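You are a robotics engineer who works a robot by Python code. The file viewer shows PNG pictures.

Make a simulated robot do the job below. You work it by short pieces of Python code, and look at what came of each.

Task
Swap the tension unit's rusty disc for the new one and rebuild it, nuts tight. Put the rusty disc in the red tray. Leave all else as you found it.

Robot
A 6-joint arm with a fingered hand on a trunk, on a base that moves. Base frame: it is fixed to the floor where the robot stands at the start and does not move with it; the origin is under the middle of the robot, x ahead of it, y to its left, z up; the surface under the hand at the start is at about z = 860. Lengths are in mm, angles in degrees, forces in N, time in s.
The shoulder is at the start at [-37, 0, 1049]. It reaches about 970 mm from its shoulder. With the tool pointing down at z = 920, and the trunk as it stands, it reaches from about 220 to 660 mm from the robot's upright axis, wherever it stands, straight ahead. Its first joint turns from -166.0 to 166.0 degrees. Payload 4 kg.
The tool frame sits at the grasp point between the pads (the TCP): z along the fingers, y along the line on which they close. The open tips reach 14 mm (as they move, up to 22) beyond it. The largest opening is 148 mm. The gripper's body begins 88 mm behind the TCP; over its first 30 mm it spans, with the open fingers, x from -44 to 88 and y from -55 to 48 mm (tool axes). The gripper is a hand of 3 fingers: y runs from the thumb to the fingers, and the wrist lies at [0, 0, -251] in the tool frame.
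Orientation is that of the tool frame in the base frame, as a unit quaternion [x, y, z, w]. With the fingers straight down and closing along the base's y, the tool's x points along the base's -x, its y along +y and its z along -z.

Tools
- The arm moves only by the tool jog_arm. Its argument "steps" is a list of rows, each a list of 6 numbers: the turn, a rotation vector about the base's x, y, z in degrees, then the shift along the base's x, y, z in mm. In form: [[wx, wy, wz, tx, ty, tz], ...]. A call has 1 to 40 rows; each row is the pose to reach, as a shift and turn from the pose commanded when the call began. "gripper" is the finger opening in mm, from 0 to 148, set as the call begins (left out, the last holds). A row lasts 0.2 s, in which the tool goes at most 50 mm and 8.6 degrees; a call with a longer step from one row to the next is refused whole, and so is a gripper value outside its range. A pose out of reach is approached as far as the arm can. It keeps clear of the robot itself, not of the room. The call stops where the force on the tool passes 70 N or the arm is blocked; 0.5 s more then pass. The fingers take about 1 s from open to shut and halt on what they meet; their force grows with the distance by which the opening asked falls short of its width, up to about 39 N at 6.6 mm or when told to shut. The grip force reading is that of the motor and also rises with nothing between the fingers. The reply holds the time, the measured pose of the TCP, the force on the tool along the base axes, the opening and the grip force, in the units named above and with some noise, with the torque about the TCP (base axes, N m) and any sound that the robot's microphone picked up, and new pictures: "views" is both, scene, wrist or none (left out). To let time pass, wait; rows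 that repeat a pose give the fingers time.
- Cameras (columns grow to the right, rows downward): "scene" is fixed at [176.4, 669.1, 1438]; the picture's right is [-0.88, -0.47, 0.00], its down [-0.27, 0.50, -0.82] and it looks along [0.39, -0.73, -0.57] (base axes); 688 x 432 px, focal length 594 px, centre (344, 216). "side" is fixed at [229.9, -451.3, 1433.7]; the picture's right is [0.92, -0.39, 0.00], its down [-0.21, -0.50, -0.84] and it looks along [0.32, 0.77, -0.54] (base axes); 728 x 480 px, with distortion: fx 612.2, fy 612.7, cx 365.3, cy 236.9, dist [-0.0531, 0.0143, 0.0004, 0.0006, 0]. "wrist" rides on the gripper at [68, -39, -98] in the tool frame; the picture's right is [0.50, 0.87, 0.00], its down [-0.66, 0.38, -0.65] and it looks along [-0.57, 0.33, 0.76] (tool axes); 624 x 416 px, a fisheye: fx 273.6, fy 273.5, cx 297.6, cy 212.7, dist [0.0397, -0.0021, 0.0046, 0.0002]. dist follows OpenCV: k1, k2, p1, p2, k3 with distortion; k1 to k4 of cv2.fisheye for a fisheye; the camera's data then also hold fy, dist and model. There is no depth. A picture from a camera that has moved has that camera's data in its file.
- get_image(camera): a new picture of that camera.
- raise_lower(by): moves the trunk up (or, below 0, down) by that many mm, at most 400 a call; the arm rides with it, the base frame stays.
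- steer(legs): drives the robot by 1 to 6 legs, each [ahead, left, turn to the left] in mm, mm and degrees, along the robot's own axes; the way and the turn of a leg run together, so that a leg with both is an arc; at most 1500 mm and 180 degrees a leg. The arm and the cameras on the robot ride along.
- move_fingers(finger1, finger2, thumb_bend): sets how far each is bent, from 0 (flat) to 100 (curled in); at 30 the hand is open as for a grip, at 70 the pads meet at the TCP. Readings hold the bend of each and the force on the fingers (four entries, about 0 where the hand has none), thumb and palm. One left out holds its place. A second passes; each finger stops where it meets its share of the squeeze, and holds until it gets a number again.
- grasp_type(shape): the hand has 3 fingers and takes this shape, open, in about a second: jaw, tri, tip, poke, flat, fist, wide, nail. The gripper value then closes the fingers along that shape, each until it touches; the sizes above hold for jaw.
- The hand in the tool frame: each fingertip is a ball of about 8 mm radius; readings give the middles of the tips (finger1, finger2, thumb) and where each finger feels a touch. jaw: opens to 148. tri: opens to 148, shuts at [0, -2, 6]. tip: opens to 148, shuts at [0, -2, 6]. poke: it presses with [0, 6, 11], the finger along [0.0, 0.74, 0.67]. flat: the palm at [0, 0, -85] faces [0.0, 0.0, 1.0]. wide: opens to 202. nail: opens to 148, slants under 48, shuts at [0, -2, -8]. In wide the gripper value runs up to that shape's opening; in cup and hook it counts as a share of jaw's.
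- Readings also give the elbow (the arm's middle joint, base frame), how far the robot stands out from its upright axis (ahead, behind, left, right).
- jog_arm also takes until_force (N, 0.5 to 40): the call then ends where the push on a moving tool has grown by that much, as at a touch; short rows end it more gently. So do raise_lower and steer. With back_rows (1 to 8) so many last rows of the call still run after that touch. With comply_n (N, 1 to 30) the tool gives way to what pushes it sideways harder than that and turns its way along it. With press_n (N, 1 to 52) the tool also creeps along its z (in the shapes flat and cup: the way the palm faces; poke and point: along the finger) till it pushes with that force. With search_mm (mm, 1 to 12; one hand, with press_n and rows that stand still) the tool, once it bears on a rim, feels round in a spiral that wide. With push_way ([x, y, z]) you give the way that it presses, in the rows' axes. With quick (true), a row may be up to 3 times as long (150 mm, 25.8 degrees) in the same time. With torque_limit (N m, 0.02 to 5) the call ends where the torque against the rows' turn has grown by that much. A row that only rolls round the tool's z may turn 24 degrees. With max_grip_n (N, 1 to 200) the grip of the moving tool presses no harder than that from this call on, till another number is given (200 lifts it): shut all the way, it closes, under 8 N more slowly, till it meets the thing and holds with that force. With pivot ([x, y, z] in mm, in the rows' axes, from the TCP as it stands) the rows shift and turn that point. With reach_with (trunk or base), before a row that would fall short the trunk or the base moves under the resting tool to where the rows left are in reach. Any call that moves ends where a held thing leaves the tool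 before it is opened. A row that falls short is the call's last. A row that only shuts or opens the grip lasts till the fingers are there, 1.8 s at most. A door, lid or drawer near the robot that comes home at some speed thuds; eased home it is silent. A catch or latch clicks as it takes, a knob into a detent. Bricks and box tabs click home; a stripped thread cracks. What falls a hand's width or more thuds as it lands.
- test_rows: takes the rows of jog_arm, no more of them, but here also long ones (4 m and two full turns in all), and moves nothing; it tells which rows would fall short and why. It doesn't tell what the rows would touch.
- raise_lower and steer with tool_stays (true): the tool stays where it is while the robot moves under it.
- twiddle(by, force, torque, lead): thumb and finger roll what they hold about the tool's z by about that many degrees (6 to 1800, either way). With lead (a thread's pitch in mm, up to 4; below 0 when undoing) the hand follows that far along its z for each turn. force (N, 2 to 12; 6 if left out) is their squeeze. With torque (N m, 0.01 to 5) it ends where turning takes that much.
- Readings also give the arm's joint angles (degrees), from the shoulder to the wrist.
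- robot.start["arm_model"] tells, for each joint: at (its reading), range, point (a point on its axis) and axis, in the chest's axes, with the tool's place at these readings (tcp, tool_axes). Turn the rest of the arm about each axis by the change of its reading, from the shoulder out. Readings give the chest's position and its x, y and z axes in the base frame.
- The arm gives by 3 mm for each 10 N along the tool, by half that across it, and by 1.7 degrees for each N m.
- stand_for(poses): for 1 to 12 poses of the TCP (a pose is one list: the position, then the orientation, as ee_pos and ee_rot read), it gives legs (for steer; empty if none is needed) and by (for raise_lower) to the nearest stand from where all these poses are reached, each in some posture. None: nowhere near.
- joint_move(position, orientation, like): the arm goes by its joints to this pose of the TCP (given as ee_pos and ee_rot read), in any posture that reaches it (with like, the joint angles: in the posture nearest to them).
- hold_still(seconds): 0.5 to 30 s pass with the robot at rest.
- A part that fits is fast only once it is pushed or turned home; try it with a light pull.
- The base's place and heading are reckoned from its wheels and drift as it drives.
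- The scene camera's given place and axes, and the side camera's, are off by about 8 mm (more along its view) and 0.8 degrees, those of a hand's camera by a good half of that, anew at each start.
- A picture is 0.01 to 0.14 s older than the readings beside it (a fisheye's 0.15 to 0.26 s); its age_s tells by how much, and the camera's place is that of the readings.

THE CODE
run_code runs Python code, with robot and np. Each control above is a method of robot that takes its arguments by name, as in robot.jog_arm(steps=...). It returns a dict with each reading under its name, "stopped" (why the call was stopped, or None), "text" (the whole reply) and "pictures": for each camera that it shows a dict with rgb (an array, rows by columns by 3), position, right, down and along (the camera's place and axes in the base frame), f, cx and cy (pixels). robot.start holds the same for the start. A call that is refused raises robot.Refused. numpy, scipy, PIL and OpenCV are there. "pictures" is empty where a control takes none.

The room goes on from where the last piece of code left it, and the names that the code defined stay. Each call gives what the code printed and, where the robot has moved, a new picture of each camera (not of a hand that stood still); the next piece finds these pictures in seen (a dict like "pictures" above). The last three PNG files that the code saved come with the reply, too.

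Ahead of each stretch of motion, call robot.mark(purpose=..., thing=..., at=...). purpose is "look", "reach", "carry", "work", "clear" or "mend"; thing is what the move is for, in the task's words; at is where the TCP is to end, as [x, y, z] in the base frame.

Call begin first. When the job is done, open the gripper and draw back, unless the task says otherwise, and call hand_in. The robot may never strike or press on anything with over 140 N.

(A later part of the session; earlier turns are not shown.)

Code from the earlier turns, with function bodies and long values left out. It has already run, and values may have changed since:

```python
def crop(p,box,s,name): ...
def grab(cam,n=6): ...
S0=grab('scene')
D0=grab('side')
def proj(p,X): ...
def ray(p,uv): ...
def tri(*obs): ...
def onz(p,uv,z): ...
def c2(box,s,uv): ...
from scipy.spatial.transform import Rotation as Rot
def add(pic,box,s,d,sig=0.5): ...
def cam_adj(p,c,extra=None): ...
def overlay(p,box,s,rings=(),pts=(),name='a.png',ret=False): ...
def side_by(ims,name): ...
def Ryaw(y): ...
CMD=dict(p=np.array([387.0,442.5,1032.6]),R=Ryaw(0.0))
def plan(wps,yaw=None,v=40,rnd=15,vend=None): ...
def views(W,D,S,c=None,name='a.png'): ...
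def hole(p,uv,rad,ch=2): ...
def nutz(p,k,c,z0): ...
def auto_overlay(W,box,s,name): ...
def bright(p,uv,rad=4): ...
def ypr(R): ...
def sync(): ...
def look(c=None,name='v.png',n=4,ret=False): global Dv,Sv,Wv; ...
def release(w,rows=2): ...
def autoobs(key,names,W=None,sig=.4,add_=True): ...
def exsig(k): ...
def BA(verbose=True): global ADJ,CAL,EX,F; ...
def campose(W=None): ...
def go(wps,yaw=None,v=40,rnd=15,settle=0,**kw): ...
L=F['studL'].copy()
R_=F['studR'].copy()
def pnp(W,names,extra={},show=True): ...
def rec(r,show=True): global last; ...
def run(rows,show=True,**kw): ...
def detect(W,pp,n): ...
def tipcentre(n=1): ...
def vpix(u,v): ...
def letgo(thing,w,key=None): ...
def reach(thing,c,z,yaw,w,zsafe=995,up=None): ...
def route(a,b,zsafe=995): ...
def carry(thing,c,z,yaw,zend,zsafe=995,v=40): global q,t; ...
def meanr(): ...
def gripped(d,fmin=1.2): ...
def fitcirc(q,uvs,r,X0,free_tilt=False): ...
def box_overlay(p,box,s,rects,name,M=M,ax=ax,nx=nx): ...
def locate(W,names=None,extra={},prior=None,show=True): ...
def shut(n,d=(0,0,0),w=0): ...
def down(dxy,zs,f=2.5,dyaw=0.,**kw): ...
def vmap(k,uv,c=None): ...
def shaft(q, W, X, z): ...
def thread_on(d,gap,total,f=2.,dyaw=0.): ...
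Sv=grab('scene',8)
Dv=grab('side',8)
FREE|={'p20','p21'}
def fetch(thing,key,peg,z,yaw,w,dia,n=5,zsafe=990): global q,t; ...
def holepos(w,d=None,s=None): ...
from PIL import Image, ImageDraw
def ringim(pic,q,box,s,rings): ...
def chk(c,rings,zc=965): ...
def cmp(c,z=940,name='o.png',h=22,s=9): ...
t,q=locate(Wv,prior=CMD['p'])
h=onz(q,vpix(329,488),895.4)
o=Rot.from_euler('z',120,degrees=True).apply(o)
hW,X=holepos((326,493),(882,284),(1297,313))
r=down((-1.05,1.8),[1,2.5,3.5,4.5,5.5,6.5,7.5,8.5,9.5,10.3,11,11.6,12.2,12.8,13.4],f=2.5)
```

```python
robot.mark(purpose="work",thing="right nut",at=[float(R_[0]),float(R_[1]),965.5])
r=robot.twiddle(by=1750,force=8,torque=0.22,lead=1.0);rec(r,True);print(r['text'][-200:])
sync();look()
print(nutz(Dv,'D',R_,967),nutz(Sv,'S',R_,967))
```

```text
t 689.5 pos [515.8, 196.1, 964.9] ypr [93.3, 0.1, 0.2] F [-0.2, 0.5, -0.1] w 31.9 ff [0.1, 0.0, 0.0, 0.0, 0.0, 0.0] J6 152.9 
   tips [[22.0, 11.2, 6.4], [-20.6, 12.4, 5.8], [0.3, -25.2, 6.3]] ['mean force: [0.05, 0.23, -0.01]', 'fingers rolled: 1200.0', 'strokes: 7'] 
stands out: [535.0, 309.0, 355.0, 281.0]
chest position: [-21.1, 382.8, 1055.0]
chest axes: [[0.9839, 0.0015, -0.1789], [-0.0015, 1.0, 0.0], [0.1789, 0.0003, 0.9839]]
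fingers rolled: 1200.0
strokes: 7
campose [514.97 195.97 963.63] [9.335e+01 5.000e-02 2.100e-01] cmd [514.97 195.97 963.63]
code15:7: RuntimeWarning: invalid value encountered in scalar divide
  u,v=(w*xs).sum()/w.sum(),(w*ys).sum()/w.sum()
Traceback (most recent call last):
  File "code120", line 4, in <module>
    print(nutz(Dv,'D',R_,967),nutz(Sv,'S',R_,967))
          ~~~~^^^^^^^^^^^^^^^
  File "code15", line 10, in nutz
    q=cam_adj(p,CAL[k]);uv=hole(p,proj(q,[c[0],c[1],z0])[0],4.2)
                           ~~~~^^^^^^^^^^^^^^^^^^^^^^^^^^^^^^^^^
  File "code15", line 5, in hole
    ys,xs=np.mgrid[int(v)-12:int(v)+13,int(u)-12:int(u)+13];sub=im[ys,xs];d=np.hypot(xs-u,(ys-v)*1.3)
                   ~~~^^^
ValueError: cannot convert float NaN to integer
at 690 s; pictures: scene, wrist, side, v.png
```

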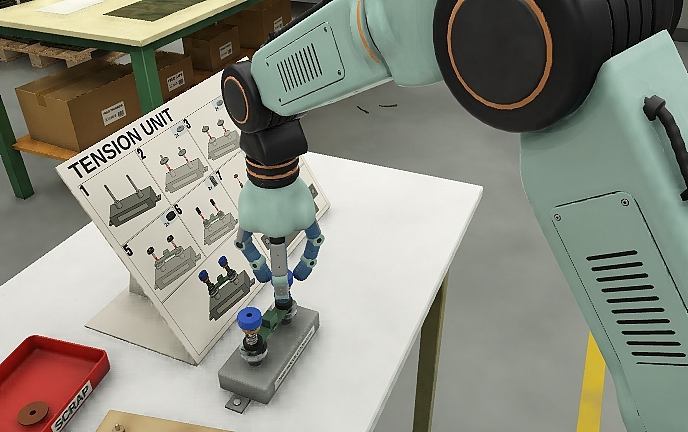

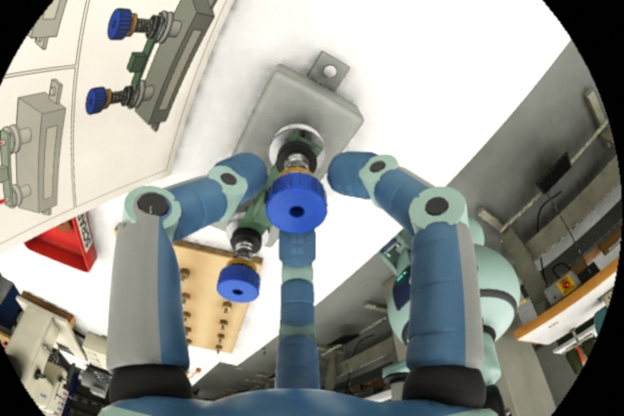

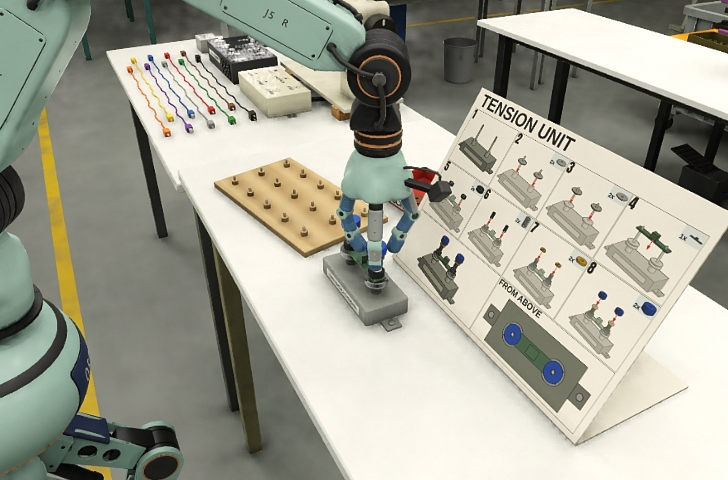

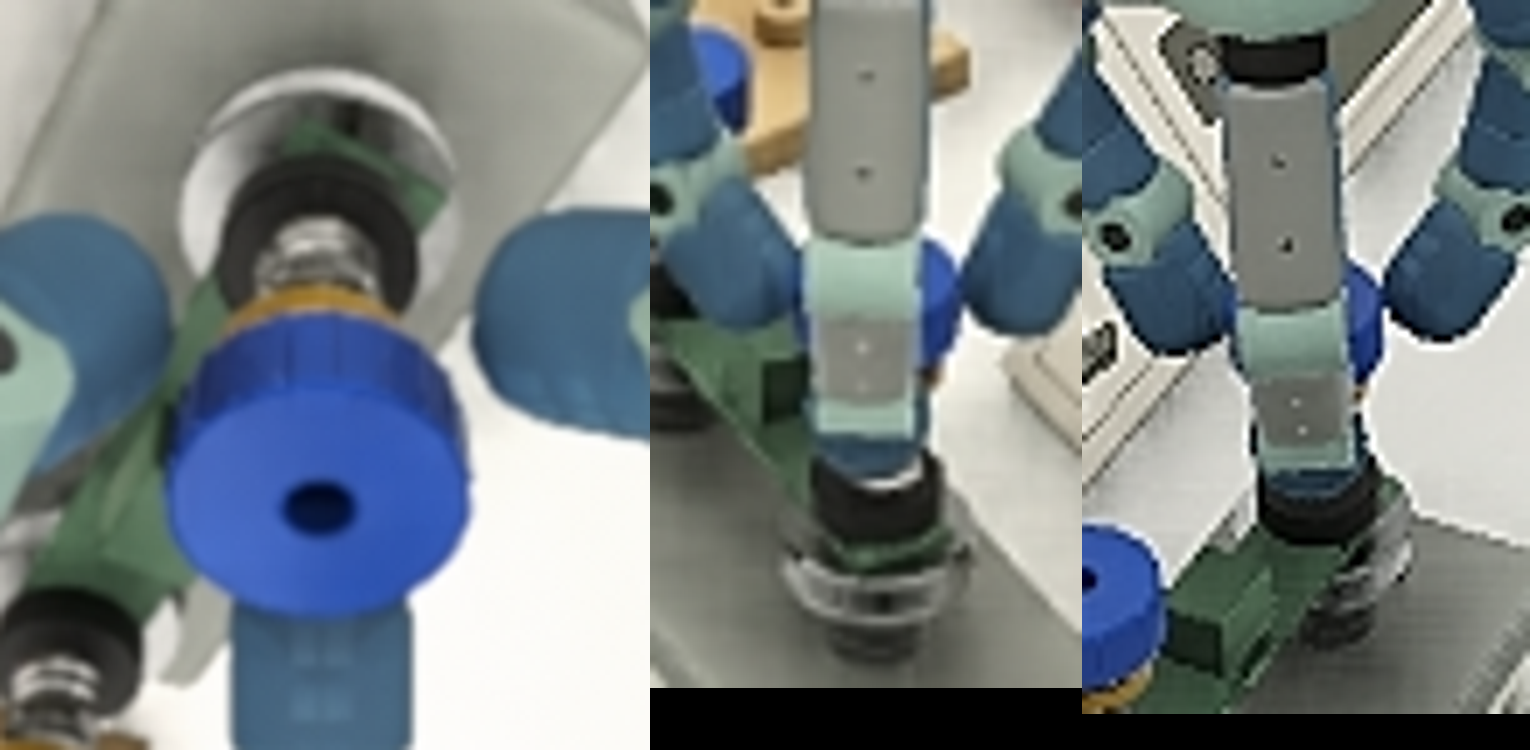

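```python
r=robot.twiddle(by=650,force=8,torque=0.22,lead=1.0);rec(r,True);print(r['text'][-200:])
sync();look()
```

```text
t 733.6 pos [514.9, 195.3, 961.0] ypr [171.8, -0.1, -0.0] F [0.0, -0.6, -0.1] w 30.6 ff [0.1, 0.0, 0.1, 0.1, 0.1, 0.1] J6 74.4 
   tips [[21.1, 11.7, 6.2], [-19.7, 12.3, 6.4], [0.3, -23.4, 5.9]] ['mean force: [0.04, -0.22, 0.21]', 'fingers rolled: 455.0', 'strokes: 5'] STOP: the twist at the wrist rose to the torque asked for
1.1, 382.8, 1055.0]
chest axes: [[0.9839, 0.0015, -0.1789], [-0.0015, 1.0, 0.0], [0.1789, 0.0003, 0.9839]]
fingers rolled: 455.0
strokes: 5
stopped: the twist at the wrist rose to the torque asked for
campose [514.3  194.98 961.3 ] [ 1.7186e+02 -3.0000e-02  3.0000e-02] cmd [514.3  194.98 961.3 ]
at 734 s; pictures: scene, wrist, side, v.png
```

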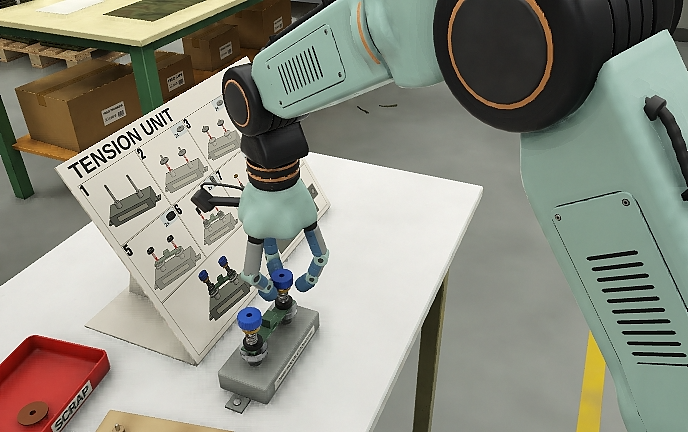

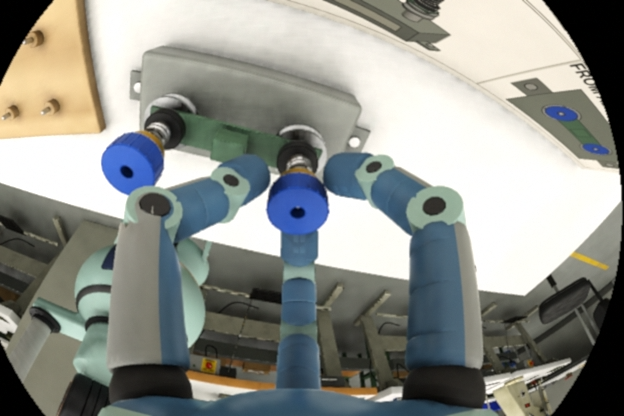

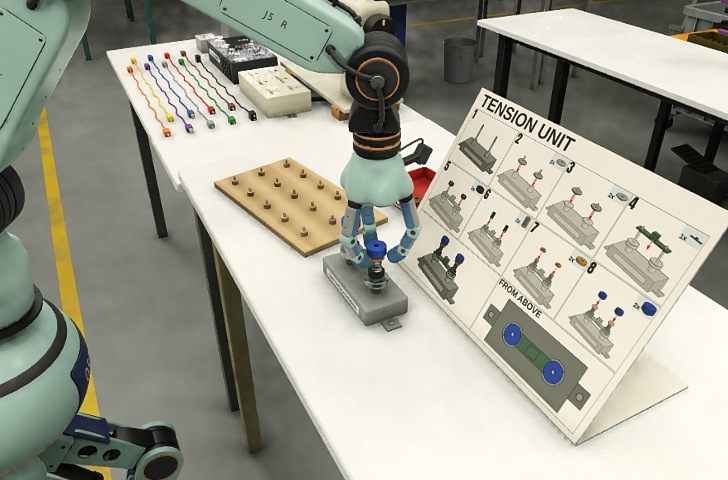

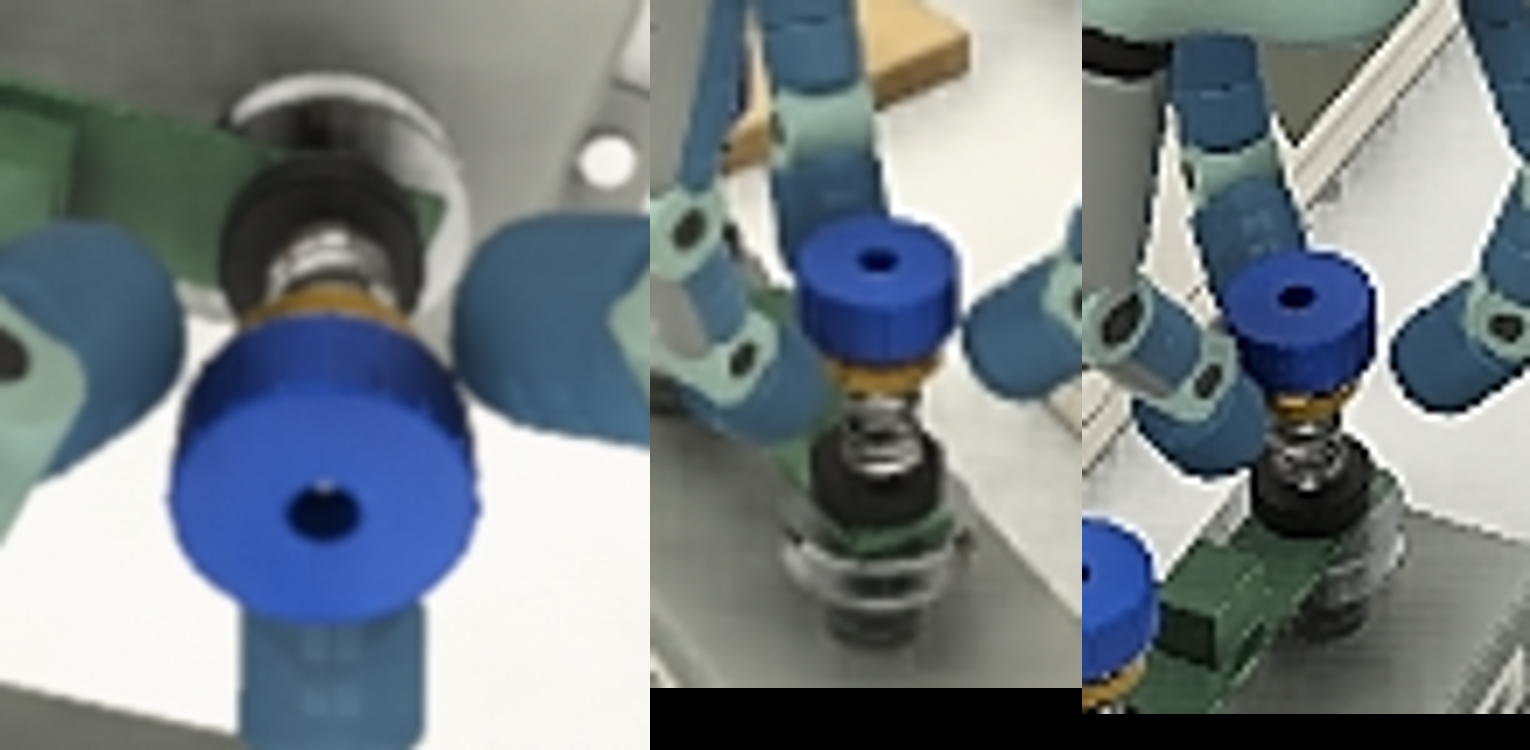

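```python
print('R now',nutz(Dv,'D',R_,966.3),nutz(Sv,'S',R_,966.3),'start',nutz(D0,'D',R_,966.3),nutz(S0,'S',R_,966.3))
print('L now',nutz(Sv,'S',L,966.7),'start',nutz(S0,'S',L,966.7))
cmp(R_)
t,q=locate(Wv,prior=campose()[0])
```

```text
R now (np.float64(966.2), np.float64(0.02)) (np.float64(966.25), np.float64(0.13)) start (np.float64(966.3), np.float64(0.03)) (np.float64(966.3), np.float64(0.01))
L now (np.float64(966.8), np.float64(0.14)) start (np.float64(966.85), np.float64(0.18))
locate [515.85 195.57 959.85] cmd [514.3  194.98 961.3 ] corr [ 1.47  0.58 -1.39  0.02 -0.04  0.02] {'scrL': 0.1, 'scrR': 0.3}
at 734 s; pictures: o.png
```

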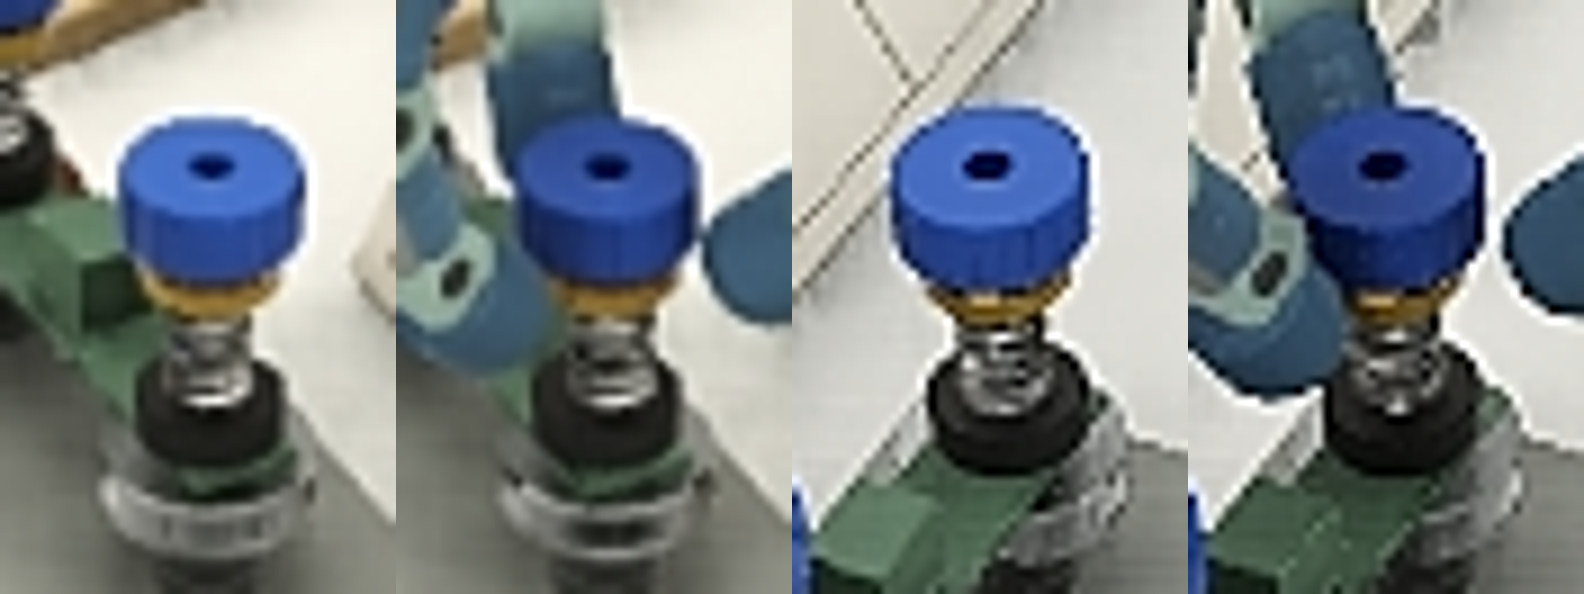

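```python
CMD['p']=t.copy()
robot.mark(purpose="clear",thing="right nut",at=[450.,190.,1075.])
rows=[[0,0,0,0,0,0]]+plan([(t[0],t[1],1015),(450,190,1075)],None,32,25)
rows+=[rows[-1]]
r=run(rows,gripper=60)
Wv=grab('wrist',4);Dv=grab('side',4);Sv=grab('scene',4)
c=(L+R_)/2
ims=[]
for P0,P1,k in ((D0,Dv,'D'),(S0,Sv,'S')):
    u,v=proj(cam_adj(P1,CAL[k]),[c[0],c[1],925])[0].astype(int)
    for P in (P0,P1): ims.append(overlay(P,(u-50,v-55,u+50,v+65),4,ret=True))
side_by(ims,'o.png')
side_by([Image.fromarray(D0['rgb']),Image.fromarray(Dv['rgb'])],'d.png')
side_by([Image.fromarray(S0['rgb']),Image.fromarray(Sv['rgb'])],'s.png')
for c_,z in ((L,966.7),(R_,966.3)): print(nutz(Dv,'D',c_,z),nutz(Sv,'S',c_,z),'start',nutz(D0,'D',c_,z),nutz(S0,'S',c_,z))
```

```text
t 736.3 pos [448.3, 190.4, 1077.0] ypr [171.8, -0.1, -0.0] F [-1.2, -0.5, 0.3] w 59.4 ff [0.0, 0.0, 0.1, 0.0, 0.1, 0.0] J6 70.1 
   tips [[33.2, 19.4, 5.3], [-33.7, 19.1, 6.6], [-0.1, -37.9, 5.8]] [] 
(np.float64(966.55), np.float64(0.06)) (np.float64(966.8), np.float64(0.15)) start (np.float64(966.65), np.float64(0.1)) (np.float64(966.85), np.float64(0.18))
(np.float64(966.15), np.float64(0.03)) (np.float64(966.25), np.float64(0.06)) start (np.float64(966.3), np.float64(0.03)) (np.float64(966.3), np.float64(0.01))
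at 736 s; pictures: scene, wrist, side, o.png, d.png, s.png
```

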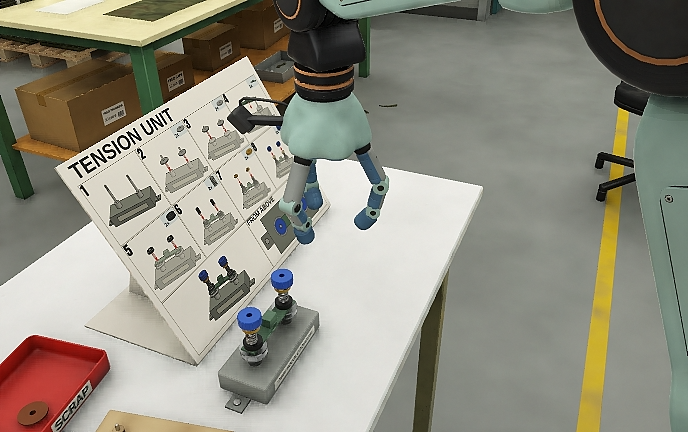

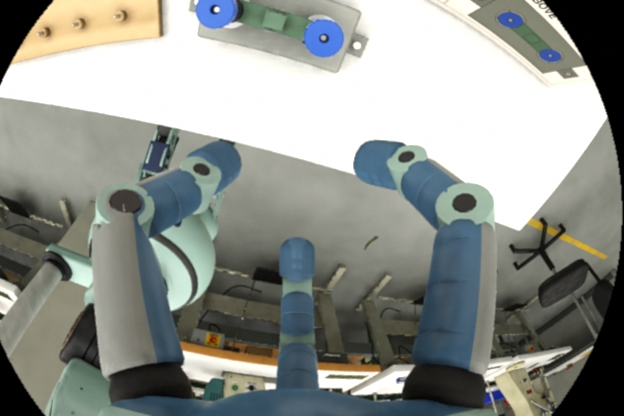

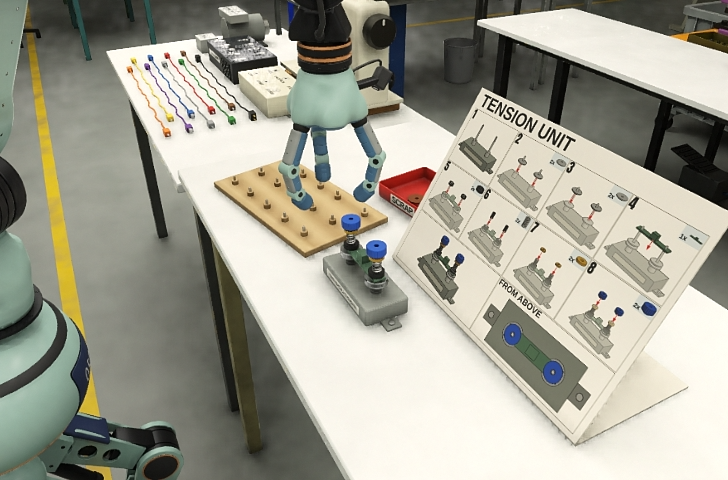

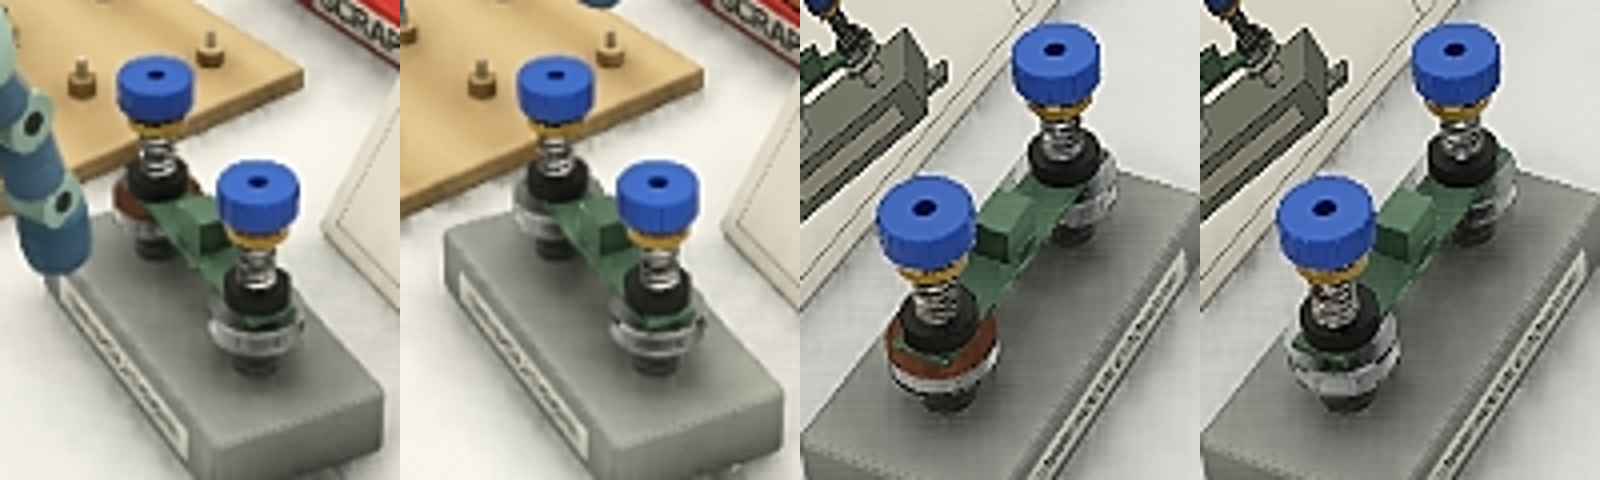

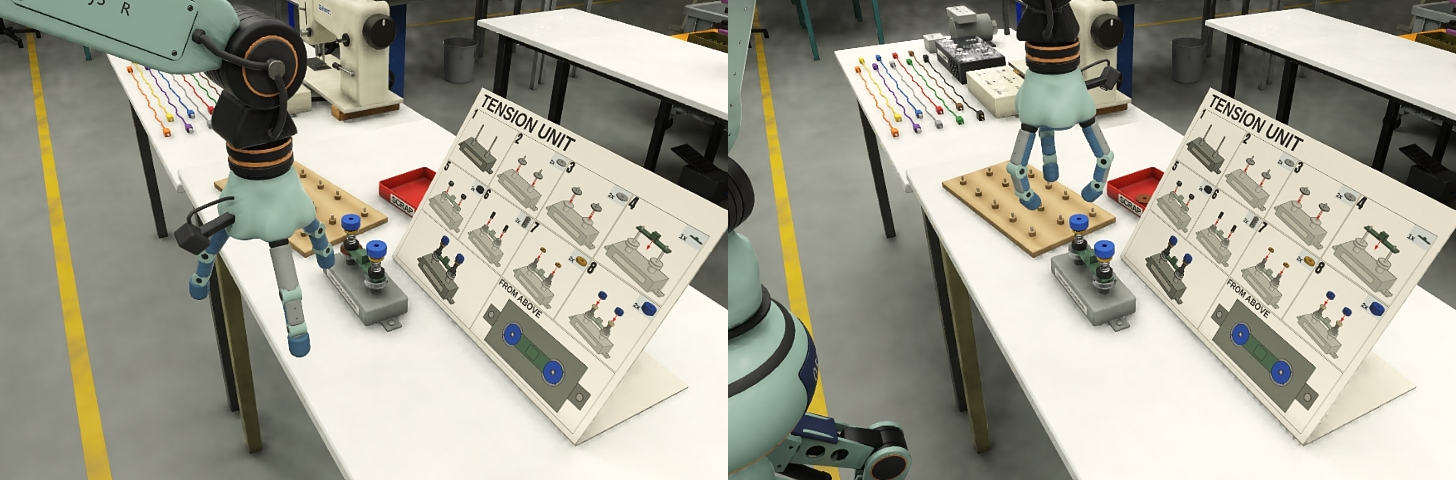

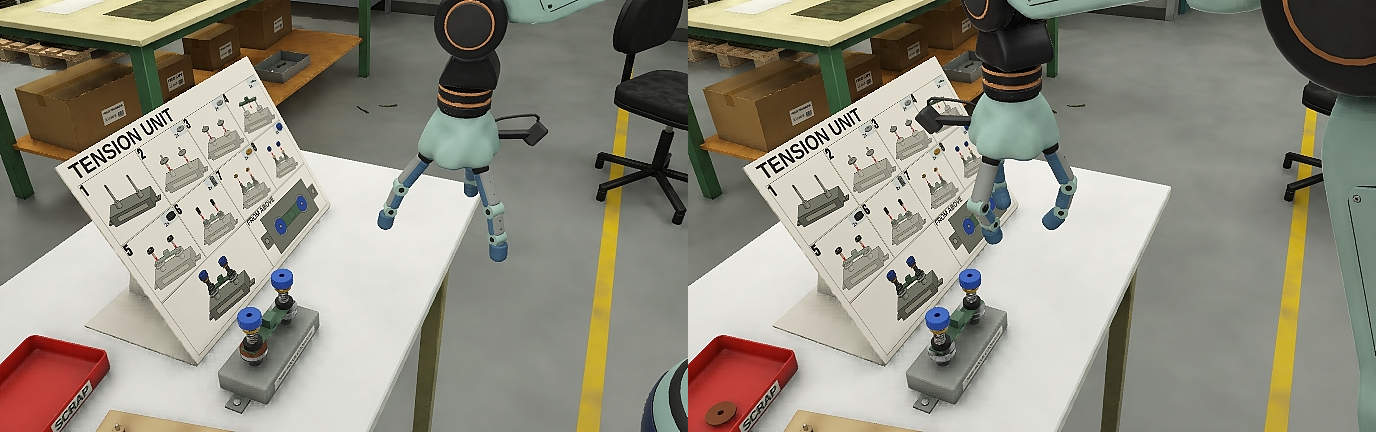

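Request:
hand_in()

```text
Handed in.
```

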